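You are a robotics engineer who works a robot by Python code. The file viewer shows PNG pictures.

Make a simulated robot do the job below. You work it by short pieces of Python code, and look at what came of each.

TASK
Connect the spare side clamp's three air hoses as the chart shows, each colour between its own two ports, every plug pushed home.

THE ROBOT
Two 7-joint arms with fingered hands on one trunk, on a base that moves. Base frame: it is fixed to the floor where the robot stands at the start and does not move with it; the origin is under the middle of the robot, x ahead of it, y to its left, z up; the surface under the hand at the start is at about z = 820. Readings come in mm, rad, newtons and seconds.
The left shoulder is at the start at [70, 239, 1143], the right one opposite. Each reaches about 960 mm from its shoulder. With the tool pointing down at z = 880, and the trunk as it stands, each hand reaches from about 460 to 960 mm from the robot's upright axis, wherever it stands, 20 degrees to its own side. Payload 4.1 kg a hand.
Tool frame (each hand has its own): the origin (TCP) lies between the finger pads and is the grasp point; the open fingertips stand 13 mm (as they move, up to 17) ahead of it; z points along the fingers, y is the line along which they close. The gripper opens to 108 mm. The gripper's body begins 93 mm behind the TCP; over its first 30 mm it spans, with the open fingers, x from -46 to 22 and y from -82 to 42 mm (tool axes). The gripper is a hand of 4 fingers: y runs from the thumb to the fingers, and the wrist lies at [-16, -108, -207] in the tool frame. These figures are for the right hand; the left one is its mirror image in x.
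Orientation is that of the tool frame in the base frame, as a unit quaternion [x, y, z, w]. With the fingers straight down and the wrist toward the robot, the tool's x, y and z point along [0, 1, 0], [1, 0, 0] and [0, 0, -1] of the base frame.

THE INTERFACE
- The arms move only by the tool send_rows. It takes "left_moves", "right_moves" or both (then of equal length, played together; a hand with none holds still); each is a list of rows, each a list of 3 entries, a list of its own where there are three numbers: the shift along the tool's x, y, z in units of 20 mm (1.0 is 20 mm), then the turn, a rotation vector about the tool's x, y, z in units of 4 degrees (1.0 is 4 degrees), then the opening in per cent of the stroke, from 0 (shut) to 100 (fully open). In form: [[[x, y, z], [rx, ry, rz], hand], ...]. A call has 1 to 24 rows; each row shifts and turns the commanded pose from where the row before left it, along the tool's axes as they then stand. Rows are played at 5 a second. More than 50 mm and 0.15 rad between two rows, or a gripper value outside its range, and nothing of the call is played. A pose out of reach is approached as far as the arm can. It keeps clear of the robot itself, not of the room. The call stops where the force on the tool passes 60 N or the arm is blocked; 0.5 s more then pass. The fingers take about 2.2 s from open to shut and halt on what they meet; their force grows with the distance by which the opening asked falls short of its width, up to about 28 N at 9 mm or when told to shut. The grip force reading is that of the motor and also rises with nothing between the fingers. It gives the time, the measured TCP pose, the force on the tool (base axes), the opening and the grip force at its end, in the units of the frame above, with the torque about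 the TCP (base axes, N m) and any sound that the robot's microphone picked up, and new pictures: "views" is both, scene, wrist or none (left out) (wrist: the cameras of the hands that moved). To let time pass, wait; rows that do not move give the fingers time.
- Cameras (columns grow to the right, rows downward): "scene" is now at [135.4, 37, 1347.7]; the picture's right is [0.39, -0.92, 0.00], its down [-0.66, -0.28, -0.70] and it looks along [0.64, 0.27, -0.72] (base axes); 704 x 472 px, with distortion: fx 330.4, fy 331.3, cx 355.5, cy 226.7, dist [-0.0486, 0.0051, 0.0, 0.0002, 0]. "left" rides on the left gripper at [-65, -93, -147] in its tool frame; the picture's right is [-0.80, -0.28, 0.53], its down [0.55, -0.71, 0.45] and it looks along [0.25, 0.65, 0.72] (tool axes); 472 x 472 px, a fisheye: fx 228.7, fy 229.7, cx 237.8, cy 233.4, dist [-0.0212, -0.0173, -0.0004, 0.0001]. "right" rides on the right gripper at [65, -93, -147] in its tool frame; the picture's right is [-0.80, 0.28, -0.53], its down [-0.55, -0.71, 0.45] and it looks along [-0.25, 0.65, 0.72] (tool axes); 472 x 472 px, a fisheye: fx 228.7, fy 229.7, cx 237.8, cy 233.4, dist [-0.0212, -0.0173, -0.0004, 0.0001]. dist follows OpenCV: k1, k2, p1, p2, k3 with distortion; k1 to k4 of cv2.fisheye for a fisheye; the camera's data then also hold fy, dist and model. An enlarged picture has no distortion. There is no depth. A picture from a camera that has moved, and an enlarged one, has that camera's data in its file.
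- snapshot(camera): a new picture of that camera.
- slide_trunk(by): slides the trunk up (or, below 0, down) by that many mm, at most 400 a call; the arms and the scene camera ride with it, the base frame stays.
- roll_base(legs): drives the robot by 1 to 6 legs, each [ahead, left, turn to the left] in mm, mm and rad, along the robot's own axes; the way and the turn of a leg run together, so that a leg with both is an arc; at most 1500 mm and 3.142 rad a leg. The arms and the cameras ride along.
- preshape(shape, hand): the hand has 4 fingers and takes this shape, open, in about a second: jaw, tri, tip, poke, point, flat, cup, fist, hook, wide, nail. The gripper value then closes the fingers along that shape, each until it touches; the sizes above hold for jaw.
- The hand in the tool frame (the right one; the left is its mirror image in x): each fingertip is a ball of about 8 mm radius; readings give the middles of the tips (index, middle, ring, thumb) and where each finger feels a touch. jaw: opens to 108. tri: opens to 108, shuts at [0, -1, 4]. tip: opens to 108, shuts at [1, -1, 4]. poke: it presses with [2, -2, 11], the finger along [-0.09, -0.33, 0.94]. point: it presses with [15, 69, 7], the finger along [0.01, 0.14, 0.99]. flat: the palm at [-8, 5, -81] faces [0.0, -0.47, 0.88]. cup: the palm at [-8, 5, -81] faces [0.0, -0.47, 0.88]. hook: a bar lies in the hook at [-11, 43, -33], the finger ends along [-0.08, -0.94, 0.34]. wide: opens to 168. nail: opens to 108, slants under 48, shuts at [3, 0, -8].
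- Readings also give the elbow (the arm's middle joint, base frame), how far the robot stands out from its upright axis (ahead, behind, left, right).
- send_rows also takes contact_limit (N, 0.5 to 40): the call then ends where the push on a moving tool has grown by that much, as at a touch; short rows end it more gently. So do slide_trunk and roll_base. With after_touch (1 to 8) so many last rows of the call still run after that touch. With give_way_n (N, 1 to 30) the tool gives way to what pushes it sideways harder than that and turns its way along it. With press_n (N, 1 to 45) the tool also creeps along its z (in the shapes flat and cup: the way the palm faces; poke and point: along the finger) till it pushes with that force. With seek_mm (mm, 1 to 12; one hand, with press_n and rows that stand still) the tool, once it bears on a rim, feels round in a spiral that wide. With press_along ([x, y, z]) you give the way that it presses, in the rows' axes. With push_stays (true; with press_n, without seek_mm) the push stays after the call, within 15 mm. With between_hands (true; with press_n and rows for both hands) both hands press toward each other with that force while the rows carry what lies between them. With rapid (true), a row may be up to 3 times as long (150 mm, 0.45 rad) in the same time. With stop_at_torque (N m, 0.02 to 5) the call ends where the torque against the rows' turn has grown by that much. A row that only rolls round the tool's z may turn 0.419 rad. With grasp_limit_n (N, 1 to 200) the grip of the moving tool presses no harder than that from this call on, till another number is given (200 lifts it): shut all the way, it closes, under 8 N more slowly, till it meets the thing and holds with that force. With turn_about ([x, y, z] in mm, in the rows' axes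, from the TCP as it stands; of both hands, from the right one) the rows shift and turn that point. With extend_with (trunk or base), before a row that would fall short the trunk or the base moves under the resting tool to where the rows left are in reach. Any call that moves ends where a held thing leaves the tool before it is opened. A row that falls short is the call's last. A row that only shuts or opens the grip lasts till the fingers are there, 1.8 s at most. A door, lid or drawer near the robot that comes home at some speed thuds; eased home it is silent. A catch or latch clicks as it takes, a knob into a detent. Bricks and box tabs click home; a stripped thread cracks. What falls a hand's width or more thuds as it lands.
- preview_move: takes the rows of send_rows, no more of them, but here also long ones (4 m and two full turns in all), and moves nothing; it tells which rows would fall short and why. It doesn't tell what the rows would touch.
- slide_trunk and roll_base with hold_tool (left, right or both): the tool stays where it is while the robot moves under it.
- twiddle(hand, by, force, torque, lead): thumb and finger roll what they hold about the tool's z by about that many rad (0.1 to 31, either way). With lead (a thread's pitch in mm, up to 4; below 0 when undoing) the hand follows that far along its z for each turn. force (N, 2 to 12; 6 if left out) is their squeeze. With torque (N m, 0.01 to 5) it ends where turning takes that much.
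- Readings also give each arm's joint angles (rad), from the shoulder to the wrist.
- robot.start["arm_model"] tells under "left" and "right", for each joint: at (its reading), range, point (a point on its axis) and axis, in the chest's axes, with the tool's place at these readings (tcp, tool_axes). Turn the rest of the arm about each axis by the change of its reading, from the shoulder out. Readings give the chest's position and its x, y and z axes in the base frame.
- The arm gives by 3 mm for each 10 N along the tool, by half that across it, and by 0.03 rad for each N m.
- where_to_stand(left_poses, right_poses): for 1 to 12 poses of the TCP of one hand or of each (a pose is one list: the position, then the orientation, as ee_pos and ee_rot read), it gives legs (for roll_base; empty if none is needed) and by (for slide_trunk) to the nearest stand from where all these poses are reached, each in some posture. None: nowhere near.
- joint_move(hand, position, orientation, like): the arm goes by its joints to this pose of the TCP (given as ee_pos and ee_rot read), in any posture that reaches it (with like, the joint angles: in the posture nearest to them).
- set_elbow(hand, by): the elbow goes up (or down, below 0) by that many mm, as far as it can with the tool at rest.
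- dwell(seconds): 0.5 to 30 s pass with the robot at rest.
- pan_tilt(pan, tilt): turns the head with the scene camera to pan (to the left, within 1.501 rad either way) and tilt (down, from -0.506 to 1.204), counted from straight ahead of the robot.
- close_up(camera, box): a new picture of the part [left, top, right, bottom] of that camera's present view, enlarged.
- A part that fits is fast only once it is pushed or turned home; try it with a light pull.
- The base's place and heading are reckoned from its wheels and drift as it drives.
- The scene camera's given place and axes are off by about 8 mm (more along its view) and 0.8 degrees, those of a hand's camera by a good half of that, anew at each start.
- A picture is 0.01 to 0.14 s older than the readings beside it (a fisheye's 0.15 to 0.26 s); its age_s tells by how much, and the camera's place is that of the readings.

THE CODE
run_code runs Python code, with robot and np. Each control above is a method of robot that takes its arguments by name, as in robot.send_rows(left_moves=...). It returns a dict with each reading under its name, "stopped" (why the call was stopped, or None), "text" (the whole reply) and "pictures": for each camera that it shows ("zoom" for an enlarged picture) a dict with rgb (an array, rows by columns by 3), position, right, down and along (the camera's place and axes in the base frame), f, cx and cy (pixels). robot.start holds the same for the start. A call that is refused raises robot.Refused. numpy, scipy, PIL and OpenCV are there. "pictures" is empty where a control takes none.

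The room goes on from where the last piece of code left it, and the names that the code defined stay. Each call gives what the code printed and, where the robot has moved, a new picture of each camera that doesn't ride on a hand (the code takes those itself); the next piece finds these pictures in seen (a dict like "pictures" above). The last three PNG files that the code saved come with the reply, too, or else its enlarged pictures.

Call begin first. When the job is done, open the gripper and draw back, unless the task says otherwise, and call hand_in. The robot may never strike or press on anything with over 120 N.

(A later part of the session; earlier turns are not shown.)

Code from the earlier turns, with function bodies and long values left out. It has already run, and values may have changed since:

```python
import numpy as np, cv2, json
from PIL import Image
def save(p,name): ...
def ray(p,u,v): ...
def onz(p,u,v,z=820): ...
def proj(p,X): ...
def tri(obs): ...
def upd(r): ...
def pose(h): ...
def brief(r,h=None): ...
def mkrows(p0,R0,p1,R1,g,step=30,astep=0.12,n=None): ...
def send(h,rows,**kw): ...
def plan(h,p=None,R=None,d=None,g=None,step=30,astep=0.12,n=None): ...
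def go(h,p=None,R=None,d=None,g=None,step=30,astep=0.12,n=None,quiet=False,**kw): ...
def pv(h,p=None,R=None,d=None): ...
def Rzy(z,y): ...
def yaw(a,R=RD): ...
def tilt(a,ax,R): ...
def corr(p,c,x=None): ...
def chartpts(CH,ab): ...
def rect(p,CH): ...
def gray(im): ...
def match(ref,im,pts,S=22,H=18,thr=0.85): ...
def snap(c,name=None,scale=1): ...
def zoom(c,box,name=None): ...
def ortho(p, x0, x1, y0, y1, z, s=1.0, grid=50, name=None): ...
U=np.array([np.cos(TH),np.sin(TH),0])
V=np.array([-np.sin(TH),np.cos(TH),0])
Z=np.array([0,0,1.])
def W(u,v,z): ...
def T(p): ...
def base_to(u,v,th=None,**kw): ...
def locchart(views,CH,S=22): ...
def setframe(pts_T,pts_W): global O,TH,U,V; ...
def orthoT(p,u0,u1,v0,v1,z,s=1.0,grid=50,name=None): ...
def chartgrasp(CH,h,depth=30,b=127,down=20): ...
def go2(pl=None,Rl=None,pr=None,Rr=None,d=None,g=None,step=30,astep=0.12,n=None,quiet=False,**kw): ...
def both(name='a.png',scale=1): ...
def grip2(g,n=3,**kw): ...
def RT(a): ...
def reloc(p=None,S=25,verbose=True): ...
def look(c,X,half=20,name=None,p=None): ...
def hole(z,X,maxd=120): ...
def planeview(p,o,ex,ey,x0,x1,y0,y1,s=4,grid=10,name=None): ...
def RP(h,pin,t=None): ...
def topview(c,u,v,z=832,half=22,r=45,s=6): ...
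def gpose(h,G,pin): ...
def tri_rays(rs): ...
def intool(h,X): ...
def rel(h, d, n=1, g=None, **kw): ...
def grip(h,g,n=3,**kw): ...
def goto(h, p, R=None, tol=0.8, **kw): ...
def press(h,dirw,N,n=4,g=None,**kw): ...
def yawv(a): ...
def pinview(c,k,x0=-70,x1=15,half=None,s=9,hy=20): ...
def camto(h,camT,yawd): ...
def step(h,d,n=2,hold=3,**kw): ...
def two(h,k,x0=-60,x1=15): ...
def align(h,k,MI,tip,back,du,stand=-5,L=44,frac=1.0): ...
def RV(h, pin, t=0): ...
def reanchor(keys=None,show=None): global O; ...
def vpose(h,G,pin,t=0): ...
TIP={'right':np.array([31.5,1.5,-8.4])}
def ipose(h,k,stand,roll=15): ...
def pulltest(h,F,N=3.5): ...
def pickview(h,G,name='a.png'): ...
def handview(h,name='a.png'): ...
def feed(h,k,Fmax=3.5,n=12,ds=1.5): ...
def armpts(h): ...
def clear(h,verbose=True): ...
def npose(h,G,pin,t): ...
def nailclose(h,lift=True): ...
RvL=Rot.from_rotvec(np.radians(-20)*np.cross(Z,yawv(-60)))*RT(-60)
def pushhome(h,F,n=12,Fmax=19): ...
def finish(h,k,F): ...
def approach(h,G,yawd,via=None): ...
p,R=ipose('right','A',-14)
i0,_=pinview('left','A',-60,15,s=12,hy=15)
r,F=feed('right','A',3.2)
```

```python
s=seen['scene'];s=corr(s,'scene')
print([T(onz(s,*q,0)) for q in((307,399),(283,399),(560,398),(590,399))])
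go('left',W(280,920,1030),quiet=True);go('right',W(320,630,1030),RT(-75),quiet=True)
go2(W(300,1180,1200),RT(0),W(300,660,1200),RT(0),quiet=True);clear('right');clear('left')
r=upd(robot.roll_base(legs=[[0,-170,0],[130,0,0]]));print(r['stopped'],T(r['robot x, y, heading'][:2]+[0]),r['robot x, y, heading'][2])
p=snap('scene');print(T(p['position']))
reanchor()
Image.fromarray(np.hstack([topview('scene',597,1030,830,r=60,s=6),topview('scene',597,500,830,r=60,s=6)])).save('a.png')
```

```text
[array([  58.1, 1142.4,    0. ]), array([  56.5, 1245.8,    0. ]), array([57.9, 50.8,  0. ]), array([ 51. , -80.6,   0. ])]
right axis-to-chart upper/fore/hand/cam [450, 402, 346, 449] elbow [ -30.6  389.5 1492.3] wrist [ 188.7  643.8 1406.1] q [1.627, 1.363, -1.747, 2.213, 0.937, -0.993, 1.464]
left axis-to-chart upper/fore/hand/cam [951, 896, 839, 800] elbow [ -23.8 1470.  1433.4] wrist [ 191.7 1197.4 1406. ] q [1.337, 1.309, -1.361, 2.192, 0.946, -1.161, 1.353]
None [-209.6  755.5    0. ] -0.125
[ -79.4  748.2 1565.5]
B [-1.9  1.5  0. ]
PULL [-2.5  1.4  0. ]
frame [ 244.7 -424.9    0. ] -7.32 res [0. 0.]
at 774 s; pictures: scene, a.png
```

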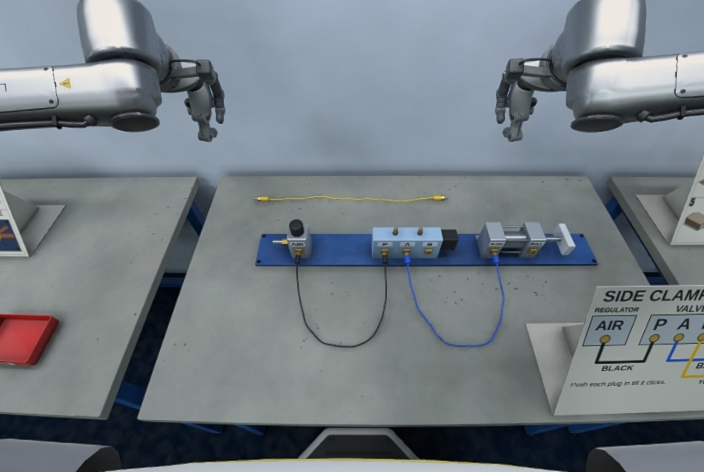

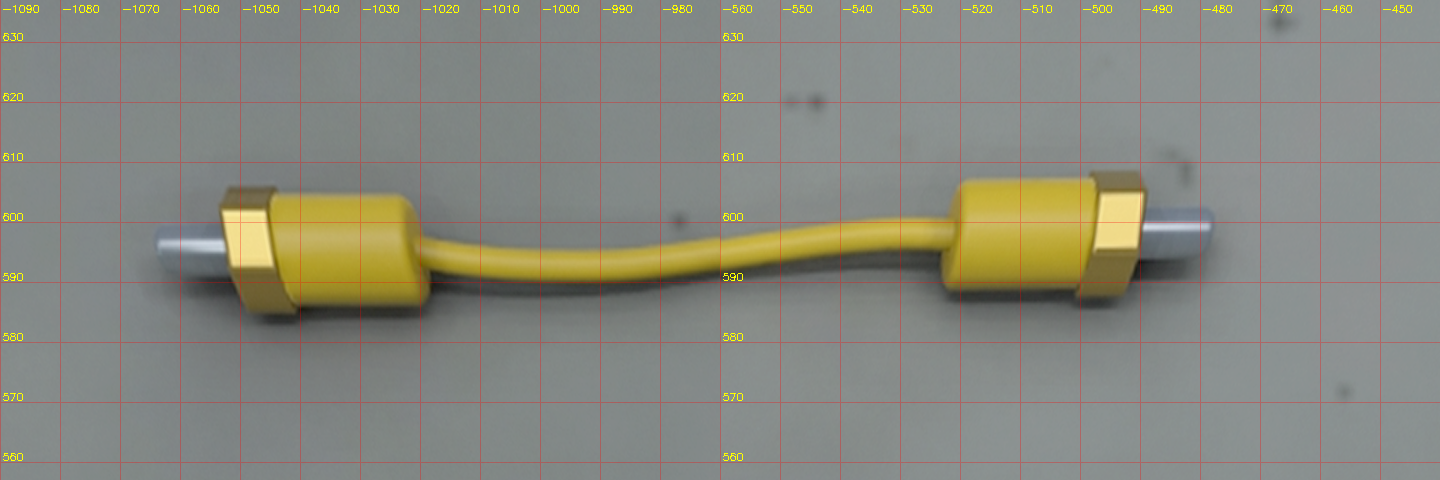

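```python
pl,Rl=npose('left',W(595.3,1032,830),V,0);pr,Rr=npose('right',W(598,509.5,830),-V,0)
pv('left',pl,Rl);pv('right',pr,Rr)
for dz in (280,170,100,45,7):
    r=go2(pl+dz*Z,Rl,pr+dz*Z,Rr,g=24,quiet=True,step=30 if dz>100 else 10,**({} if dz>100 else dict(contact_limit=3)));c=clear('right')
    if r['stopped'] or min(c[:2])<110: break
brief(r);print(T(r['left_ee_pos']),T(pl),T(r['right_ee_pos']),T(pr))
robot.dwell(seconds=0.5)
pickview('left',W(595.3,1032,830),'a.png');pickview('right',W(598,509.5,830),'b.png')
```

```text
every row is in reach
left fingertips at the last pose, as now bent (base frame): [[991.0, 519.0, 827.0], [968.0, 533.0, 871.0], [966.0, 551.0, 880.0], [950.0, 526.0, 829.0]]
every row is in reach
right fingertips at the last pose, as now bent (base frame): [[926.0, 2.0, 828.0], [901.0, -6.0, 871.0], [895.0, -23.0, 880.0], [887.0, 5.0, 829.0]]
right axis-to-chart upper/fore/hand/cam [320, 324, 418, 437] elbow [ 210.9  319.6 1415.6] wrist [ 495.8  491.8 1304.8] q [1.48, 0.927, -1.759, 1.499, 1.019, -0.752, 1.257]
right axis-to-chart upper/fore/hand/cam [261, 253, 371, 407] elbow [ 215.6  330.7 1344.6] wrist [ 489.9  494.4 1201.1] q [1.292, 0.834, -1.731, 1.386, 0.829, -0.677, 1.349]
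right axis-to-chart upper/fore/hand/cam [207, 199, 353, 401] elbow [ 213.9  347.5 1287.6] wrist [ 489.6  488.7 1128.4] q [1.169, 0.74, -1.71, 1.215, 0.744, -0.586, 1.344]
right axis-to-chart upper/fore/hand/cam [168, 164, 353, 410] elbow [ 211.5  371.5 1247.9] wrist [ 490.3  492.9 1074.4] q [1.098, 0.637, -1.723, 1.045, 0.709, -0.518, 1.354]
right axis-to-chart upper/fore/hand/cam [142, 140, 356, 418] elbow [ 207.4  396.9 1216.7] wrist [ 489.6  492.4 1035.3] q [1.038, 0.553, -1.712, 0.894, 0.691, -0.449, 1.332]
left t 787.4 pos [965.7, 523.7, 829.5] y [ 0.992 -0.128 -0.001] z [-0.002 -0.001 -1.   ] F [-0.6, 0.3, 0.5] M [0.0, 0.03, -0.02] open 25.5 g 0.1 stop None
right t 787.4 pos [903.4, 2.4, 828.9] y [ 0.992 -0.128  0.006] z [ 0.005 -0.003 -1.   ] F [0.1, -0.2, 0.3] M [-0.01, 0.0, 0.0] open 26.5 g 0.0 stop None
  > left joints allow a turn about the tool's z of: [0.175, -0.873]
  > right joints allow a turn about the tool's z of: [0.873, -0.175]
[ 594.2 1032.8  829.5] [ 595.3 1033.5  822. ] [598.9 507.8 828.9] [598.  507.7 822. ]
at 788 s; pictures: scene, a.png, b.png
```

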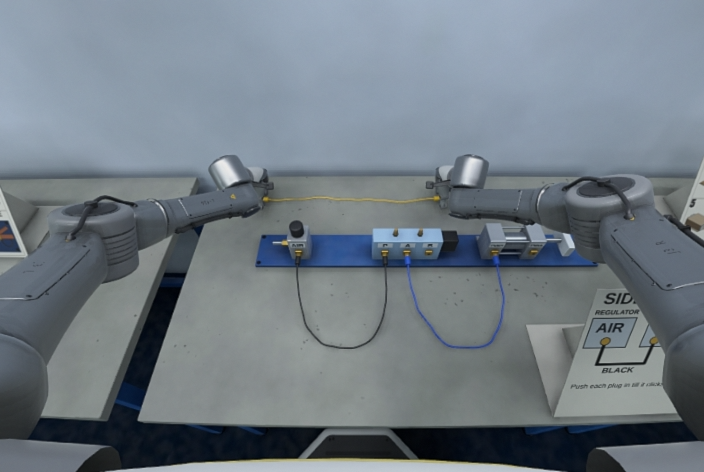

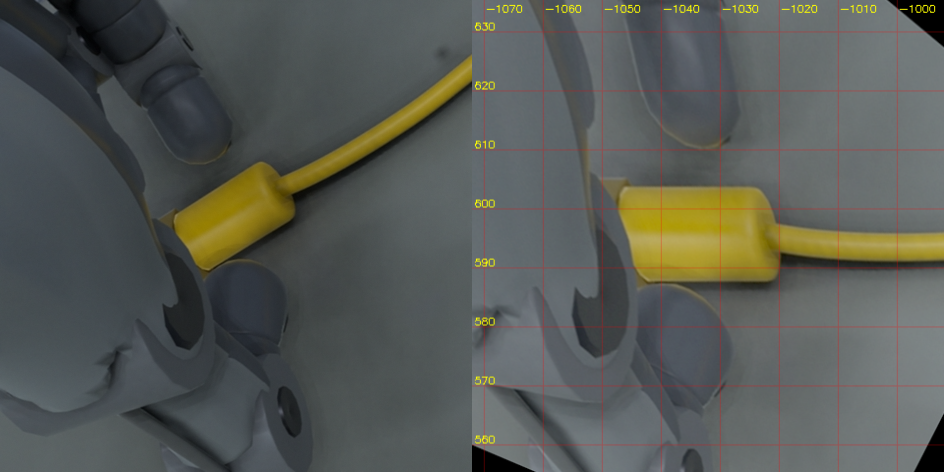

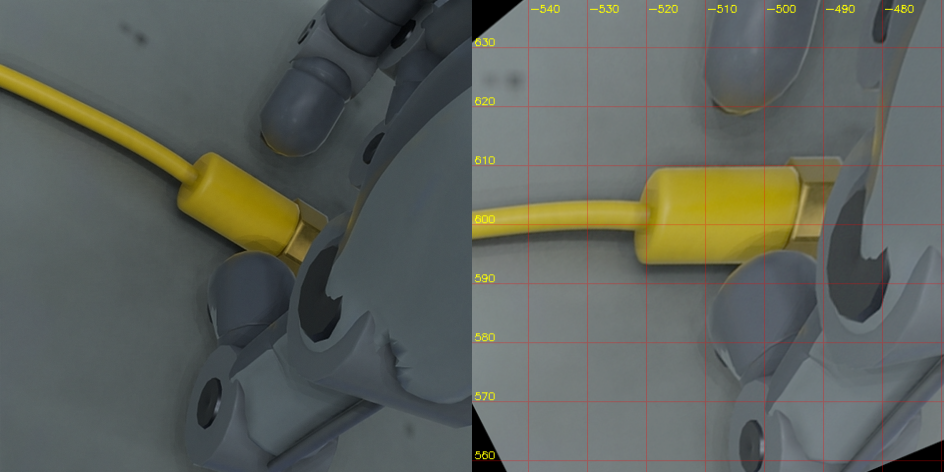

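```python
rel('left',1.3*U+0.5*V-3*Z,2);rel('right',1.5*U-3*Z,2)
nailclose('left');nailclose('right')
r=upd(robot.dwell(seconds=1.5));brief(r)
if r['left_grasp_force']>20 and r['right_grasp_force']>20 and min(r['left_opening'],r['right_opening'])>6:
    pl,_=pose('left');pr,_=pose('right')
    r=go2(pl+60*Z-6*V-5*U,None,pr+60*Z+6*V-5*U,None,step=10,contact_limit=4,quiet=True)
    pl,_=pose('left');pr,_=pose('right')
    if not r['stopped']: r=go2(pl+185*Z-3*V-30*U,None,pr+185*Z+3*V-30*U,None,step=15)
clear('right');both()
```

```text
[ 596.9 1033.   821.2] [0.4, 0.3, 2.6] 25.7 0.0 [[-4.8, 18.1, 1.6], None, None, None] None
   [ 595.7 1032.7  821.3] [0.2, -0.7, 2.8] 10.9 5.8 [[-3.4, 7.6, -4.6], None, None, [-2.5, -5.8, -8.2]] None
   [ 595.3 1032.5  820.9] [-1.0, -0.1, 1.3] 9.7 28.1 [[-2.7, 7.5, -8.4], None, None, [-2.0, -6.6, -8.9]] None
  lifted [ 594.9 1031.3  827.4] 9.2 28.0 [[-2.7, 7.6, -7.8], None, None, [-2.3, -6.4, -9.1]] None
   [600.3 508.  821.1] [-0.3, 0.0, 4.2] 26.6 0.2 [[4.6, 18.6, 1.1], None, None, None] None
   [600.2 507.6 820.9] [0.4, 0.1, 3.7] 10.6 6.3 [[4.5, 8.7, -5.0], None, None, [2.2, -5.8, -8.8]] None
   [600.3 507.5 820.8] [-0.4, 0.0, 2.1] 8.7 28.1 [[3.4, 8.3, -7.5], None, None, [1.6, -5.0, -9.1]] None
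  lifted [599.8 508.  826.6] 8.7 28.1 [[3.0, 7.7, -8.6], None, None, [2.5, -5.5, -8.5]] None
left t 806.6 pos [966.1, 522.8, 827.9] y [ 0.991 -0.131 -0.001] z [-0.002 -0.001 -1.   ] F [-0.7, -0.5, -0.4] M [0.03, -0.01, -0.01] open 9.1 g 28.2 stop None
right t 806.6 pos [904.2, 2.4, 826.5] y [ 0.992 -0.128  0.005] z [ 0.004 -0.005 -1.   ] F [0.4, -0.2, 0.0] M [0.01, 0.04, -0.02] open 9.1 g 28.1 stop None
  > left_mean force: [-0.01, 0.22, -0.13]
  > left_touch: [[-2.6, 6.9, -8.0], -, -, [-2.3, -6.1, -9.4]]
  > right_mean force: [-0.16, 0.09, -0.07]
  > right_touch: [[3.3, 8.3, -8.2], -, -, [2.3, -5.1, -9.2]]
left t 812.8 pos [930.0, 519.4, 1072.5] y [ 0.991 -0.131 -0.001] z [-0.002 -0.001 -1.   ] F [0.1, -0.2, 0.3] M [-0.02, 0.0, 0.0] open 9.2 g 28.2 stop None
right t 812.8 pos [868.2, 13.5, 1072.4] y [ 0.992 -0.13   0.   ] z [-0.    -0.003 -1.   ] F [0.2, -0.1, 0.1] M [-0.03, 0.02, -0.02] open 8.3 g 28.4 stop None
  > left_touch: [[-2.6, 6.8, -8.5], -, -, [-2.2, -6.0, -9.2]]
  > right_touch: [[3.1, 8.9, -7.5], -, -, [2.1, -4.8, -8.1]]
  > left joints allow a turn about the tool's z of: [1.571, -2.094]
  > right joints allow a turn about the tool's z of: [2.094, -0.524]
right axis-to-chart upper/fore/hand/cam [297, 290, 375, 399] elbow [ 197.7  292.2 1387.4] wrist [ 454.5  499.2 1279.4] q [1.389, 0.988, -1.672, 1.658, 0.873, -0.841, 1.353]
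at 813 s; pictures: scene, a.png
```

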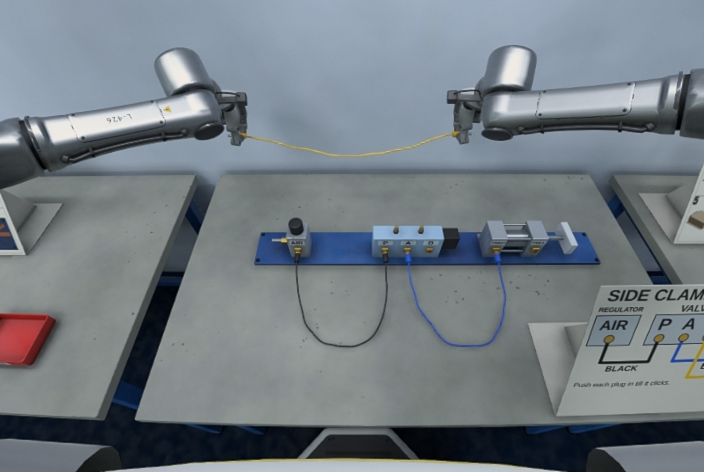

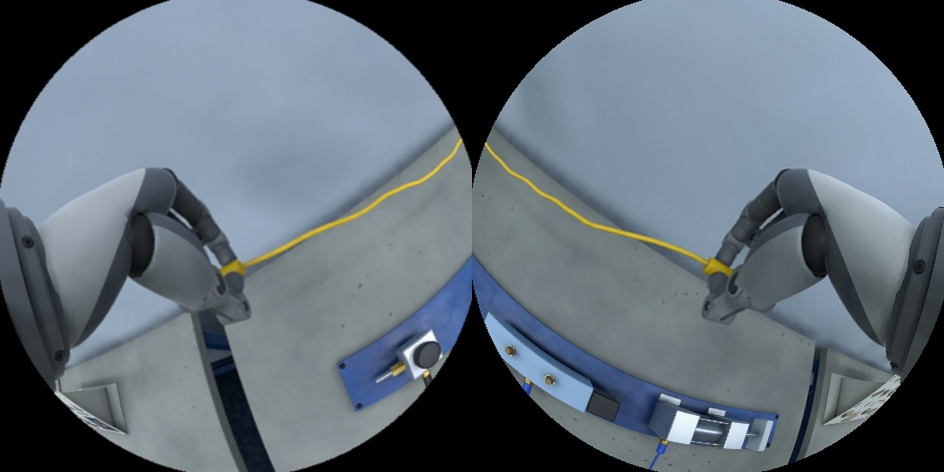

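```python
r=upd(robot.slide_trunk(by=55));print(r['stopped'],r['chest position'])
r=upd(robot.roll_base(legs=[[-55,0,0]]));print(r['stopped'],T(r['robot x, y, heading'][:2]+[0]),T(r['left_ee_pos']),T(r['right_ee_pos']))
if not r['stopped']: r=go2(W(290,990,1100),RP('left',yawv(80),0),W(290,495,1100),RP('right',yawv(-80),0),step=15,quiet=True);clear('right')
if not r['stopped']: r=go2(W(250,880,1080),RP('left',yawv(55),0),W(250,525,1080),RP('right',yawv(-40),0),step=15,astep=0.07,quiet=True);clear('right')
if not r['stopped']: r=go2(W(245,800,1040),RP('left',yawv(25),0),W(245,550,1040),RP('right',yawv(0),0),step=15,astep=0.07,quiet=True);clear('right')
if not r['stopped']:
  for z,u in((980,262),(930,277),(885,290),(850,297)):
    r=go2(W(u,795,z),None,W(u+5,535,z),None,step=12,quiet=True,contact_limit=4);c=clear('right')
    if r['stopped'] or min(c)<110: break
brief(r);both()
```

```text
None [143.9, 346.2, 1419.1]
None [-262.1  751.     0. ] [ 504.6 1022.  1129. ] [ 507.2  514.7 1129.1]
right axis-to-chart upper/fore/hand/cam [375, 244, 175, 245] elbow [  26.8  183.5 1436.3] wrist [ 188.   461.2 1307.8] q [1.134, 1.347, -1.672, 2.311, 0.412, -0.923, 1.545]
right axis-to-chart upper/fore/hand/cam [399, 214, 161, 194] elbow [  27.6  188.  1462. ] wrist [ 195.8  431.5 1286.8] q [1.271, 1.374, -1.899, 2.267, 0.525, -0.405, 0.902]
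right axis-to-chart upper/fore/hand/cam [428, 204, 172, 140] elbow [ 129.1  293.4 1527.2] wrist [ 261.2  442.3 1246.7] q [1.707, 1.026, -2.545, 2.007, 0.572, 0.248, 0.518]
right axis-to-chart upper/fore/hand/cam [386, 168, 155, 97] elbow [ 145.7  301.7 1474.7] wrist [ 281.4  426.6 1186.6] q [1.548, 0.962, -2.487, 1.829, 0.583, 0.302, 0.469]
left t 828.9 pos [605.8, 330.8, 979.4] y [ 0.301 -0.954 -0.001] z [-0.004 -0.001 -1.   ] F [-0.6, 0.2, 0.3] M [0.01, -0.01, 0.04] open 9.3 g 27.9 stop None
right t 828.9 pos [577.1, 71.8, 979.8] y [0.126 0.992 0.002] z [ 0.006  0.002 -1.   ] F [-0.7, 0.4, 0.7] M [-0.01, 0.0, 0.0] open 7.6 g 27.8 stop None
  > left_touch: [[-3.3, 7.5, -6.7], -, -, [-1.9, -5.6, -7.5]]
  > right_touch: [[1.6, 7.1, -7.1], -, -, [0.9, -4.4, -7.6]]
  > left joints allow a turn about the tool's z of: [0.349, -1.745]
  > right joints allow a turn about the tool's z of: [2.967, -4.712]
at 829 s; pictures: scene, a.png
```

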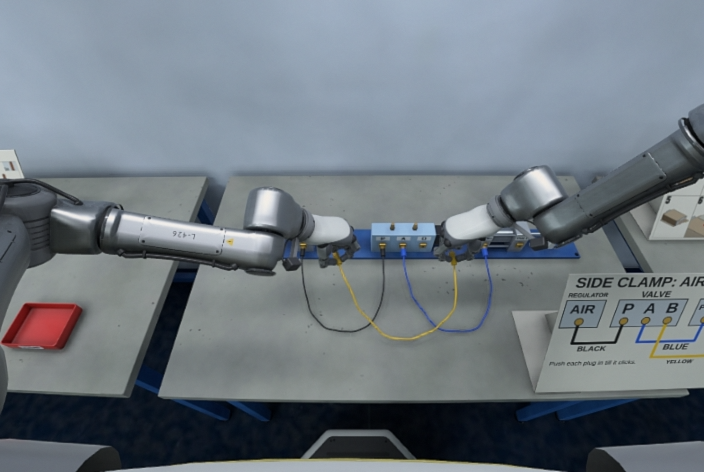

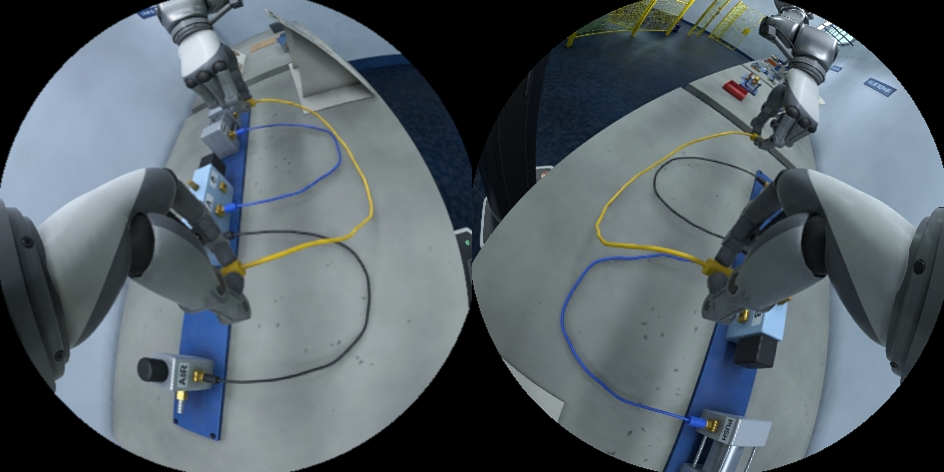

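```python
for z,u in((930,280),(885,292),(850,298),(829,300)):
    r=go2(W(u-3,795,z),None,W(u+3,535,z),None,step=10 if z>840 else 5,quiet=True,contact_limit=3.5);c=clear('right')
    if r['stopped'] or min(c[:3])<100 or c[3]<70: break
else:
    for h in('left','right'):
        r=rel(h,-6*Z,6,contact_limit=2);print(h,T(r[h+'_ee_pos']),r['stopped'])
    r=grip2(24,3)
    r=go2(d=60*Z,step=12,quiet=True,contact_limit=4)
    r=go2(W(300,900,1010),None,W(305,560,1010),None,quiet=True);clear('right')
    go2(W(300,1020,1100),RT(-20),W(330,500,1120),RT(0),quiet=True);clear('right')
    r=upd(robot.roll_base(legs=[[-20,-70,0]]));print(r['stopped'],T(r['robot x, y, heading'][:2]+[0]))
    reanchor(['B','PULL'])
    Image.fromarray(np.hstack([topview('scene',297,795,830,r=60,s=6),topview('scene',303,535,830,r=60,s=6)])).save('a.png')
```

```text
right axis-to-chart upper/fore/hand/cam [346, 155, 157, 99] elbow [ 159.   320.9 1433.1] wrist [ 297.3  428.2 1136. ] q [1.452, 0.873, -2.471, 1.684, 0.651, 0.347, 0.414]
right axis-to-chart upper/fore/hand/cam [300, 141, 161, 116] elbow [ 159.1  325.6 1386.5] wrist [ 311.   424.9 1092.6] q [1.318, 0.813, -2.403, 1.497, 0.539, 0.398, 0.503]
right axis-to-chart upper/fore/hand/cam [263, 125, 170, 136] elbow [ 153.4  331.2 1349.5] wrist [ 316.4  428.8 1057. ] q [1.237, 0.764, -2.365, 1.379, 0.49, 0.431, 0.543]
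right axis-to-chart upper/fore/hand/cam [237, 113, 177, 145] elbow [ 151.1  334.6 1323.4] wrist [ 319.9  425.  1035.3] q [1.173, 0.737, -2.328, 1.276, 0.422, 0.466, 0.59]
left [297.7 794.8 824. ] None
right [304.8 532.8 823.1] None
left t 842.5 pos [641.3, 325.4, 824.1] y [ 0.304 -0.953 -0.003] z [-0.004  0.001 -1.   ] F [0.2, 0.7, -0.9] M [0.04, 0.02, -0.05] open 26.5 g 0.0 stop None
right t 842.5 pos [614.9, 64.8, 823.3] y [0.126 0.992 0.002] z [ 0.006  0.002 -1.   ] F [0.2, 0.2, 0.6] M [0.01, 0.01, -0.03] open 27.5 g 0.0 stop None
  > left_mean force: [0.08, -0.04, -0.29]
  > right_mean force: [0.02, 0.18, -0.23]
  > left joints allow a turn about the tool's z of: [1.571, -2.269]
  > right joints allow a turn about the tool's z of: [4.363, -4.538]
right axis-to-chart upper/fore/hand/cam [392, 222, 206, 147] elbow [ 154.3  309.7 1484.8] wrist [ 320.2  450.4 1216.9] q [1.581, 0.937, -2.433, 1.714, 0.318, 0.38, 0.805]
right axis-to-chart upper/fore/hand/cam [396, 274, 211, 282] elbow [  63.8  212.9 1469.9] wrist [ 222.   484.2 1326.1] q [1.375, 1.279, -1.843, 2.25, 0.515, -0.983, 1.735]
None [-281.1  682.4    0. ]
B [0.8 0.7 0. ]
PULL [0.8 0.7 0. ]
frame [ 245.7 -424.5    0. ] -7.31 res [0. 0.]
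at 853 s; pictures: scene, a.png
```

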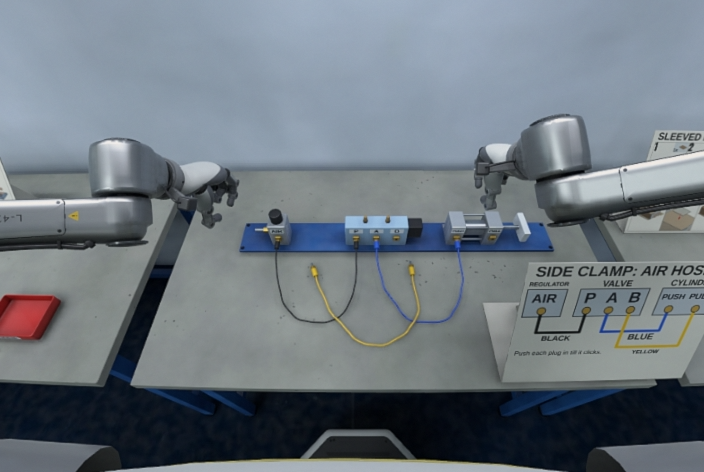

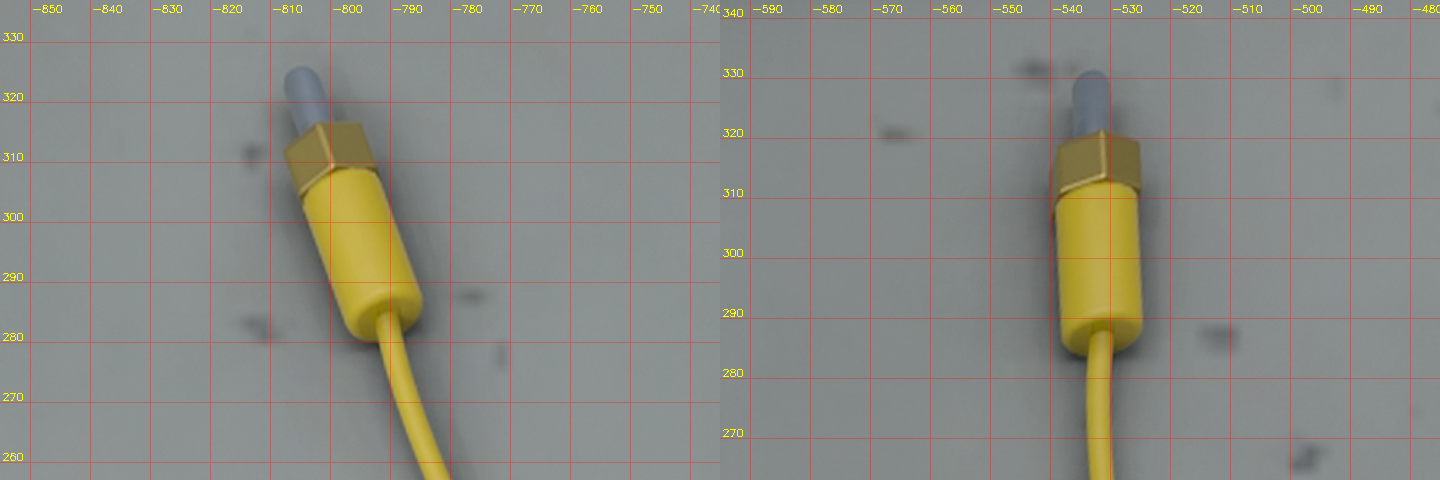

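```python
approach('right',W(299.5,531.9,830),2.4,(W(320,500,1070),RT(-45)))
```

```text
right axis-to-chart upper/fore/hand/cam [195, 170, 257, 331] elbow [ 149.1  347.8 1280.9] wrist [ 277.8  639.7 1136.8] q [1.11, 0.511, -1.632, 1.646, 1.042, -1.803, 3.014]
right axis-to-chart upper/fore/hand/cam [144, 125, 291, 350] elbow [ 125.7  386.8 1223.2] wrist [ 277.5  639.8 1035.2] q [0.991, 0.37, -1.71, 1.34, 0.944, -1.623, 2.941]
[297.1 532.8 828. ] [297.7 531.8 822. ]
at 863 s; pictures: scene, a.png
```

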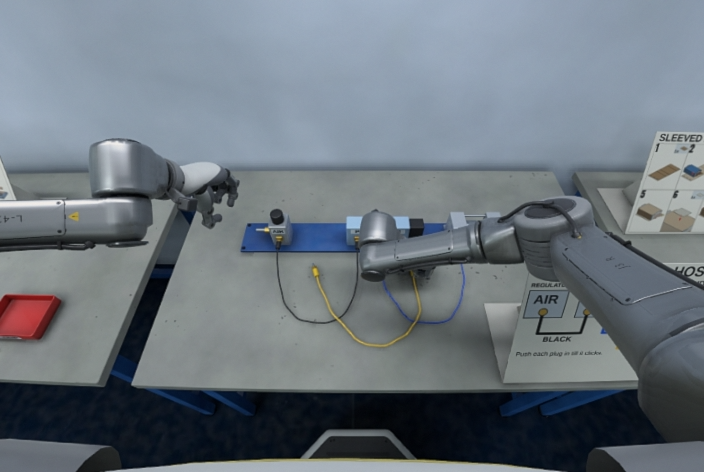

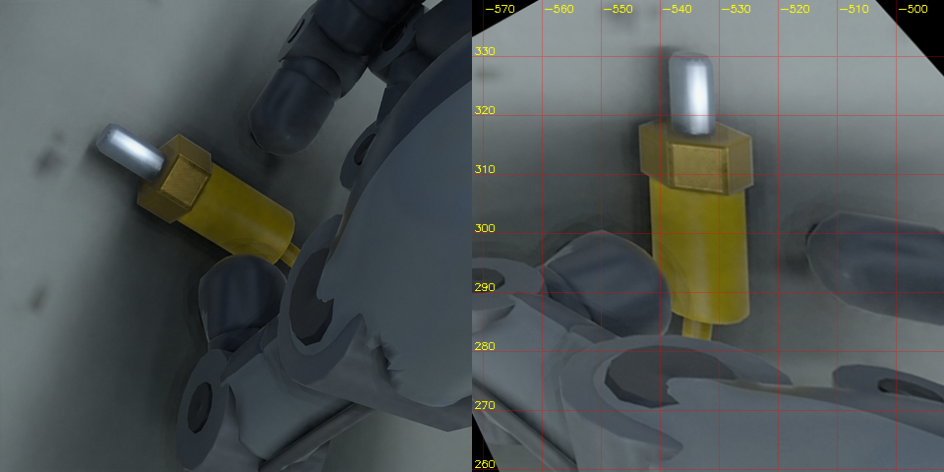

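```python
rel('right',0.5*V+0.5*U-3*Z,2)
r=nailclose('right')
r=rel('right',10*Z,2)
p,R=vpose('right',W(300,505,848),yawv(14))
r=go('right',p,R,step=8,astep=0.05,quiet=True);clear('right')
r=upd(robot.set_elbow(hand='right',by=50));print(r['stopped']);clear('right')
p,R=vpose('right',W(300,475,836),yawv(14))
r=go('right',p,R,step=6,quiet=True,contact_limit=3);c=clear('right')
if c[1]>100:
    r=rel('right',-6*Z,6,contact_limit=2);print(T(r['right_ee_pos']),r['stopped'])
    grip('right',24,3)
    go('right',d=70*Z,step=12,quiet=True,contact_limit=4);clear('right')
    go('right',W(310,480,1040),RT(-65),quiet=True);clear('right')
```

```text
[297.3 533.4 821.3] [-0.2, -1.6, 3.4] 27.0 0.1 [[4.8, 17.9, 1.1], None, None, None] None
   [296.7 534.  820.9] [-1.0, 0.3, 3.0] 10.5 6.0 [[3.0, 6.4, -6.6], None, None, [1.3, -6.3, -7.5]] None
   [296.6 533.8 820.8] [-0.5, 0.5, 2.7] 9.1 27.7 [[3.3, 7.1, -7.8], None, None, [1.5, -6.3, -9.1]] None
  lifted [298.9 533.2 827.6] 9.2 28.0 [[3.3, 6.5, -7.2], None, None, [2.7, -5.9, -9.5]] None
right axis-to-chart upper/fore/hand/cam [151, 113, 258, 323] elbow [ 128.3  349.5 1234. ] wrist [ 258.6  607.2 1049.4] q [1.009, 0.482, -1.768, 1.497, 0.838, -1.585, 2.838]
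None
right axis-to-chart upper/fore/hand/cam [206, 160, 258, 322] elbow [ 165.4  382.3 1291.9] wrist [ 257.3  606.9 1049.7] q [1.201, 0.44, -2.047, 1.524, 1.031, -1.396, 2.983]
right axis-to-chart upper/fore/hand/cam [170, 109, 238, 304] elbow [ 135.2  340.7 1254.3] wrist [ 257.6  575.4 1032.1] q [1.054, 0.513, -1.894, 1.492, 0.873, -1.459, 2.882]
[300.2 473.1 820. ] stopped in row 6 (right hand): the force on the tool changed by as much as was asked; the commanded pose now lies on the row's line, as far along as the tool got
right t 880.4 pos [603.1, 6.4, 822.1] y [ 0.116 -0.993 -0.002] z [ 0.006  0.002 -1.   ] F [-0.6, -1.7, 2.3] M [-0.06, -0.02, -0.02] open 28.1 g 0.0 stop None
  > left_mean force: [0.11, -0.06, 0.05]
  > right_mean force: [0.08, -0.14, 1.04]
  > right_touch: [[5.7, 20.4, 1.0], -, -, -]
  > right joints allow a turn about the tool's z of: [1.222, -4.014]
right axis-to-chart upper/fore/hand/cam [197, 134, 218, 285] elbow [ 134.6  306.8 1282.1] wrist [ 257.3  574.5 1099.5] q [1.079, 0.618, -1.773, 1.677, 0.871, -1.609, 2.861]
right axis-to-chart upper/fore/hand/cam [296, 237, 192, 301] elbow [ 145.2  272.2 1382.8] wrist [ 249.3  570.7 1246.8] q [1.286, 0.798, -1.71, 2.009, 0.96, -1.721, 2.726]
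at 886 s; pictures: scene
```

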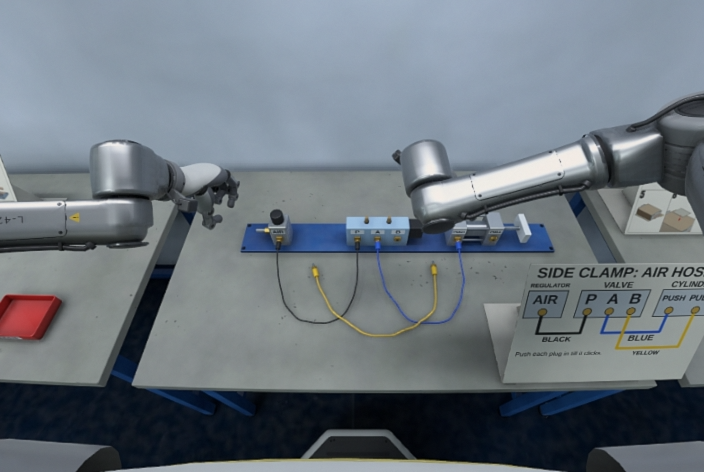

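```python
go('left',W(260,1000,1130),RT(-25),quiet=True)
r=upd(robot.roll_base(legs=[[-55,220,0]]));print(r['stopped'],T(r['robot x, y, heading'][:2]+[0]))
r=upd(robot.slide_trunk(by=-50));print(r['chest position'])
go('right',W(320,480,1120),RT(-30),quiet=True);clear('right')
reanchor(['B','PULL'])
Image.fromarray(topview('scene',297,795,830,r=60,s=6)).save('a.png')
```

```text
None [-334.   901.5    0. ]
[30.0, 512.2, 1369.9]
right axis-to-chart upper/fore/hand/cam [419, 289, 200, 305] elbow [ -49.2  340.7 1447.9] wrist [ 222.   519.2 1325.1] q [1.408, 1.408, -1.752, 1.984, 0.833, -1.052, 1.731]
B [ 0.4 -3.6  0. ]
PULL [ 0.  -3.5  0. ]
frame [ 244.9 -427.5    0. ] -7.38 res [0.1 0.1]
at 894 s; pictures: scene, a.png
```

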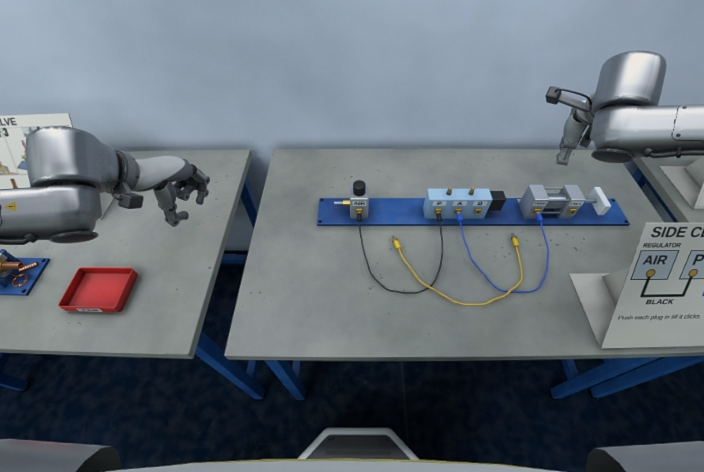

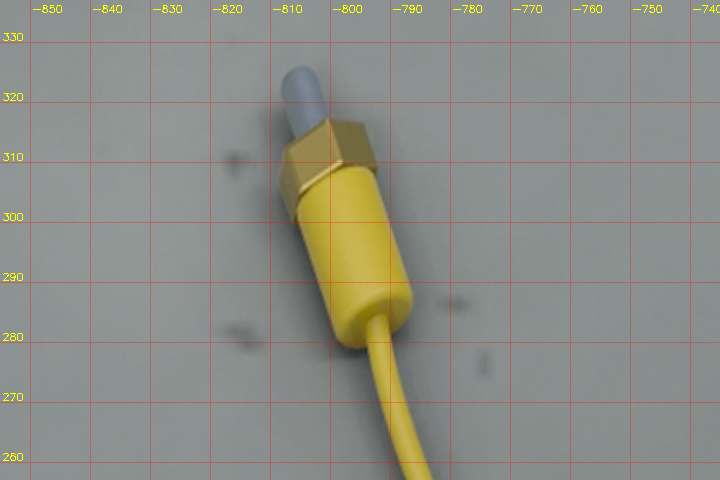

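```python
approach('right',W(295.7,796.1,830),17.5,(W(300,700,1060),RT(-50)))
```

```text
right axis-to-chart upper/fore/hand/cam [316, 316, 476, 569] elbow [ 117.5  603.6 1283.6] wrist [ 247.4  894.6 1139.4] q [1.265, 0.466, -1.691, 1.595, 1.052, -1.714, 2.775]
right axis-to-chart upper/fore/hand/cam [311, 311, 496, 577] elbow [  98.4  637.6 1214.6] wrist [ 248.1  892.7 1035.9] q [1.138, 0.335, -1.777, 1.332, 0.949, -1.56, 2.738]
[295.8 794.4 829. ] [294.  795.6 822. ]
at 905 s; pictures: scene, a.png
```

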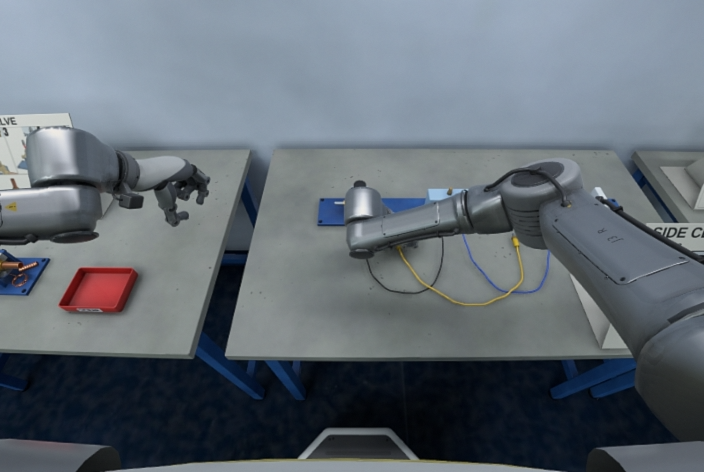

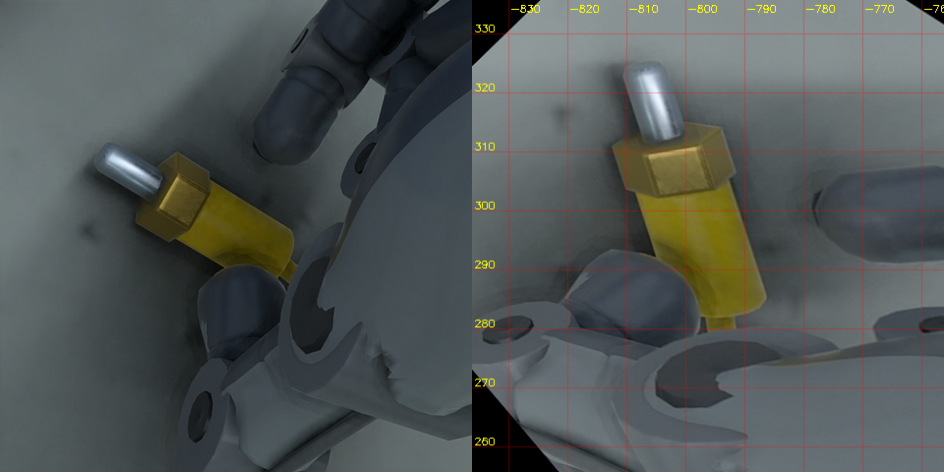

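```python
rel('right',2*V-1.3*U-3*Z,2)
r=nailclose('right')
r=rel('right',80*Z,8);robot.dwell(seconds=0.5);handview('right','b.png')
TIP['right']=np.array([32.5,1.0,-8.2])
p,R=ipose('right','B',-14)
r=go('right',p-25*U+45*Z,R,step=10,astep=0.05,quiet=True,contact_limit=4);clear('right')
r=go('right',p-12*U,R,step=8,quiet=True,contact_limit=3)
r=goto('right',p,R,step=6,contact_limit=3);clear('right')
go('left',W(280,900,1020),RvL,quiet=True);go('left',W(295,835,930),RvL,quiet=True,contact_limit=3);robot.dwell(seconds=0.7)
MI=two('right','B')
```

```text
[294.2 796.5 820.7] [0.1, -0.7, 3.8] 26.9 0.0 [[5.2, 16.8, 1.0], None, None, None] None
   [294.2 796.4 820.8] [-0.3, -0.8, 2.2] 9.8 5.9 [[4.4, 7.4, -5.2], None, None, [1.5, -6.6, -7.5]] None
   [293.8 796.6 820.2] [-0.3, -0.3, 2.8] 9.5 27.8 [[3.2, 7.8, -7.7], None, None, [2.2, -4.8, -8.4]] None
  lifted [293.4 797.4 828.8] 9.1 27.8 [[3.1, 7.5, -7.5], None, None, [1.9, -4.8, -8.7]] None
right axis-to-chart upper/fore/hand/cam [251, 209, 281, 336] elbow [  43.9  434.5 1295. ] wrist [ 286.3  626.2 1134.7] q [1.086, 0.923, -1.573, 1.621, 1.108, -1.384, 2.632]
right axis-to-chart upper/fore/hand/cam [230, 197, 299, 355] elbow [  53.7  465.4 1259.9] wrist [ 310.7  625.5 1089.9] q [1.044, 0.81, -1.571, 1.408, 1.094, -1.321, 2.559]
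view left cam [ 170.   921.6 1033.4] e(v,z) [-0.423  0.906]
view right cam [ 395.   628.3 1026.8] e(v,z) [-0.941  0.338]
[326.7 573.7 861.8] 28.2 8.7 [[3.5, 6.7, -8.4], None, None, [1.8, -4.9, -8.6]]
at 939 s; pictures: scene, b.png, a.png
```

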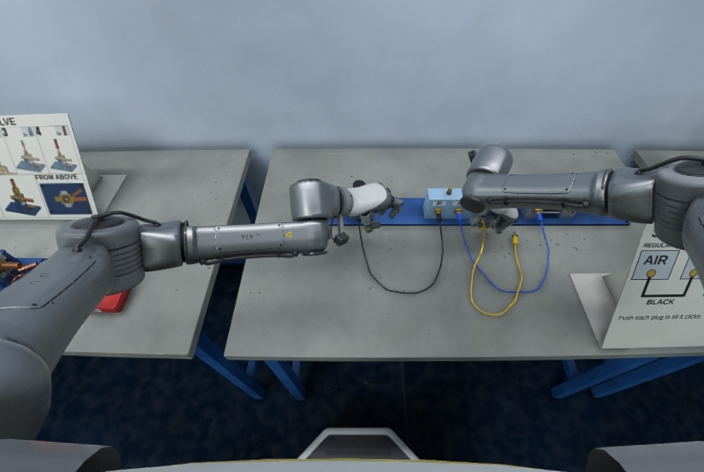

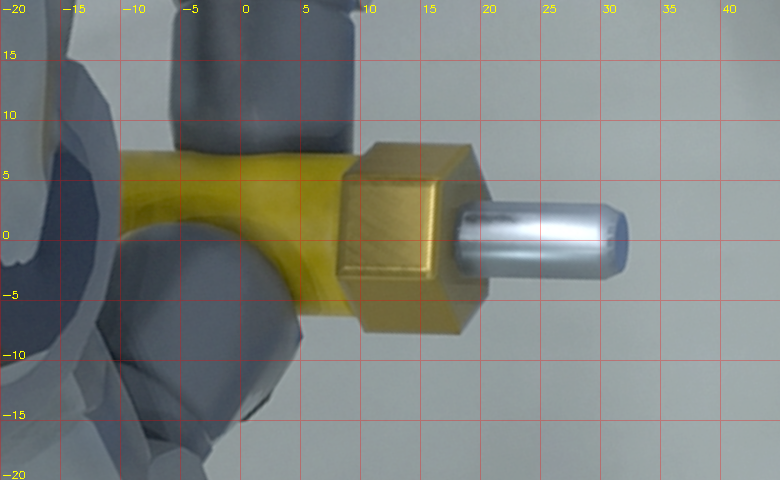

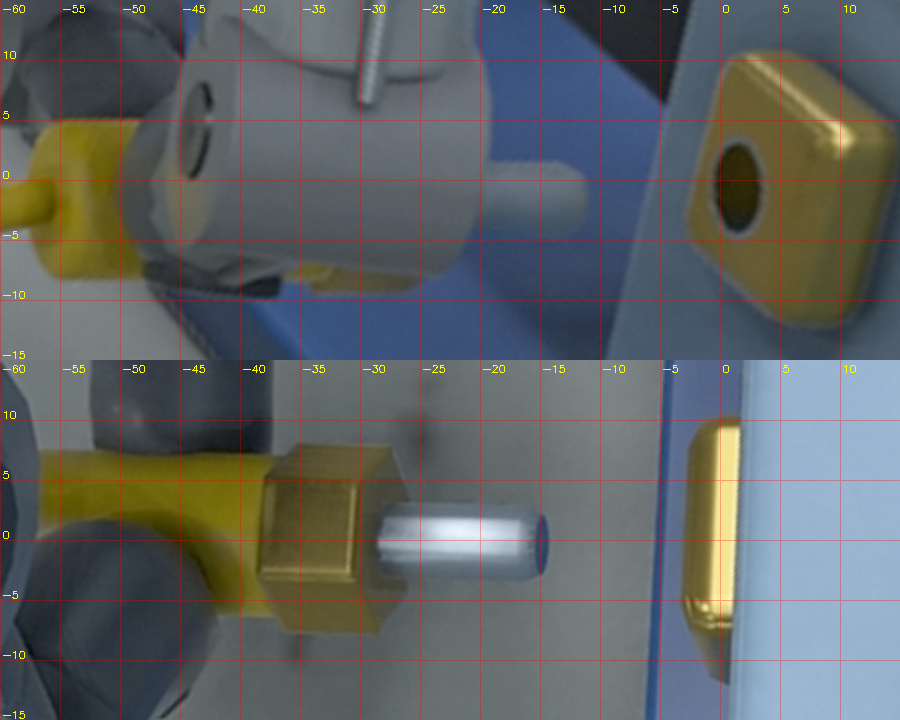

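```python
step('right',9.5*U+1.4*V+1.5*Z,4)
i0,_=pinview('left','B',-60,15,s=12,hy=15)
r,F=feed('right','B',3.2)
MI=two('right','B');Image.fromarray(i0).save('b.png')
```

```text
[338.1 576.7 864.5] F [ 0.2  0.1 -0.3] open 8.8 g 27.8 [[2.9, 7.5, -7.8], None, None, [2.1, -4.9, -8.0]] None []
view left cam [ 170.1  921.6 1033.4] e(v,z) [-0.423  0.906]
[337.7 577.  863.8] F [ 0.1  0.  -0.4] open 8.9 g 28.0 [[2.9, 7.7, -8.3], None, None, [2.6, -4.9, -7.8]] None []
[339.3 577.2 863. ] F [ 0.3  0.1 -0.2] open 8.9 g 27.5 [[3.6, 7.7, -7.7], None, None, [2.0, -5.6, -8.8]] None []
[341.8 575.8 863.3] F [-0.3 -0.4 -0.1] open 8.9 g 27.8 [[2.8, 7.8, -7.6], None, None, [1.9, -4.6, -8.3]] None []
[341.9 575.6 863.1] F [-1.1 -0.6  0.2] open 8.8 g 28.1 [[3.0, 8.1, -7.3], None, None, [3.0, -5.1, -8.2]] None []
[344.2 575.5 863.1] F [-3.  -1.3  0.4] open 8.8 g 28.2 [[3.5, 8.5, -8.0], None, None, [1.1, -4.2, -7.9]] None []
view left cam [ 169.8  921.5 1033.5] e(v,z) [-0.424  0.906]
view right cam [ 410.8  629.6 1027.4] e(v,z) [-0.939  0.344]
[344.2 575.5 863.1] 28.2 8.8 [[3.5, 8.5, -8.0], None, None, [1.1, -4.2, -7.9]]
at 949 s; pictures: scene, a.png, b.png
```

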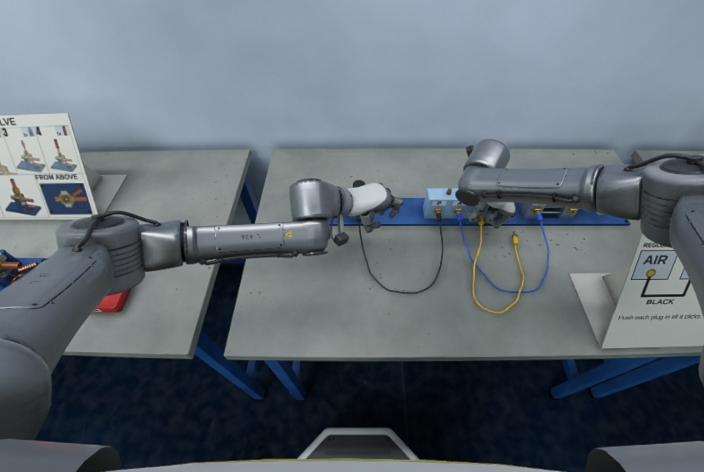

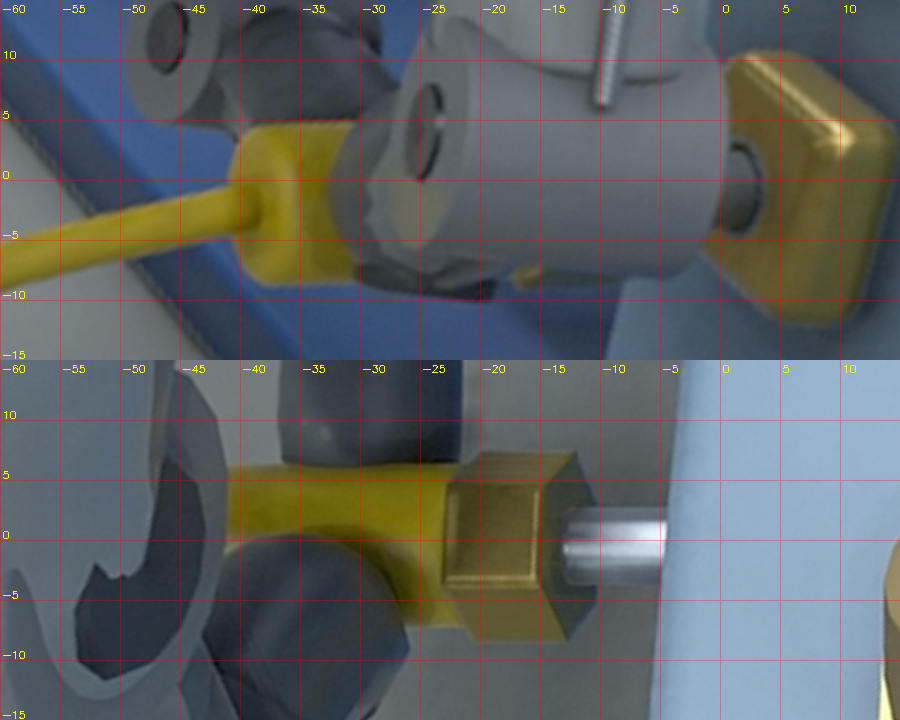

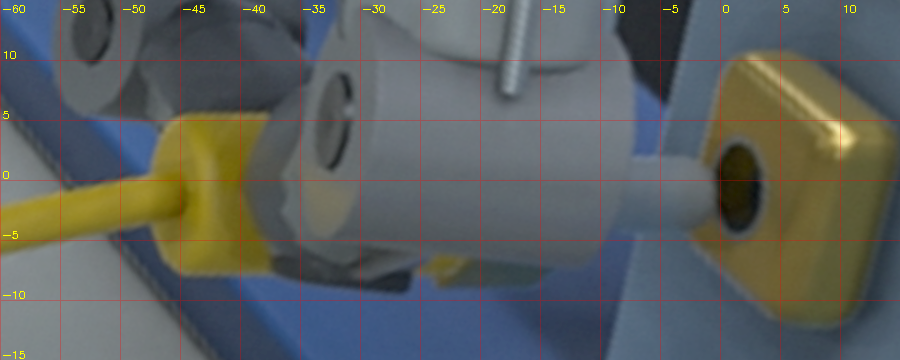

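```python
r,F=step('right',1.0*U+0.4*Z-0.3*V)
finish('right','B',F)
```

```text
[344.8 576.  862.7] F [-4.9 -1.3 -0.1] open 8.7 g 28.0 [[3.1, 7.5, -6.9], None, None, [1.0, -4.3, -8.0]] None []
[345.7 576.9 862.8] F [-3.2 -1.2 -0.3] open 8.8 g 27.6 [[2.4, 8.6, -7.7], None, None, [2.0, -5.4, -7.5]] None []
[346.8 576.4 864.2] F [-5.1 -1.5  0.2] open 8.8 g 28.3 [[2.5, 8.4, -7.6], None, None, [1.6, -4.6, -8.0]] None []
[348.  576.2 863.5] F [-7.  -0.3  0.4] open 8.8 g 28.2 [[3.8, 6.9, -8.3], None, None, [2.6, -4.8, -7.6]] None []
[347.7 577.1 864.5] F [-9.5 -0.2  1. ] open 8.9 g 27.6 [[3.6, 7.6, -8.8], None, None, [1.0, -5.7, -7.9]] None []
[349.  576.3 863.8] F [-11.4  -1.3   1.1] open 8.0 g 27.7 [[2.3, 8.1, -7.8], None, None, [1.5, -4.5, -7.0]] None []
[351.6 574.8 863. ] F [-13.6  -0.5   2. ] open 8.0 g 27.7 [[2.6, 7.4, -8.3], None, None, [1.4, -6.7, -7.9]] None []
[351.9 575.6 864.5] F [-10.2  -0.9   1.2] open 7.9 g 28.2 [[3.0, 6.6, -8.6], None, None, [0.7, -5.6, -7.7]] None ['heard: snap']
[354.4 576.  863. ] F [-14.1  -0.9   2.1] open 8.0 g 27.3 [[3.4, 7.3, -8.2], None, None, [0.0, -5.0, -8.4]] None []
snapped True
[353.6 575.9 863.7] F [-0.2 -1.5  1.4] open 7.9 g 28.1 [[2.6, 6.6, -7.7], None, None, [0.8, -4.6, -6.8]] None []
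[353.1 575.5 863.8] F [ 3.6 -0.1  1.2] open 7.9 g 28.2 [[2.6, 7.7, -8.1], None, None, [1.8, -5.2, -6.9]] None []
[352.  575.4 863.3] F [-0.1  0.2  1.1] open 8.0 g 28.2 [[3.2, 6.9, -7.9], None, None, [0.7, -5.5, -6.6]] None []
right t 968.7 pos [668.4, 98.3, 862.9] y [-0.127 -0.957 -0.26 ] z [ 0.033  0.258 -0.966] F [-0.9, 0.5, 0.2] M [0.01, -0.05, -0.02] open 26.2 g 0.0 stop None
  > left_mean force: [-0.03, 0.17, -0.23]
  > right_mean force: [-0.38, -0.15, 0.7]
  > right joints allow a turn about the tool's z of: [0.698, -2.793]
view left cam [ 170.   921.5 1033.4] e(v,z) [-0.423  0.906]
at 972 s; pictures: scene, a.png
```

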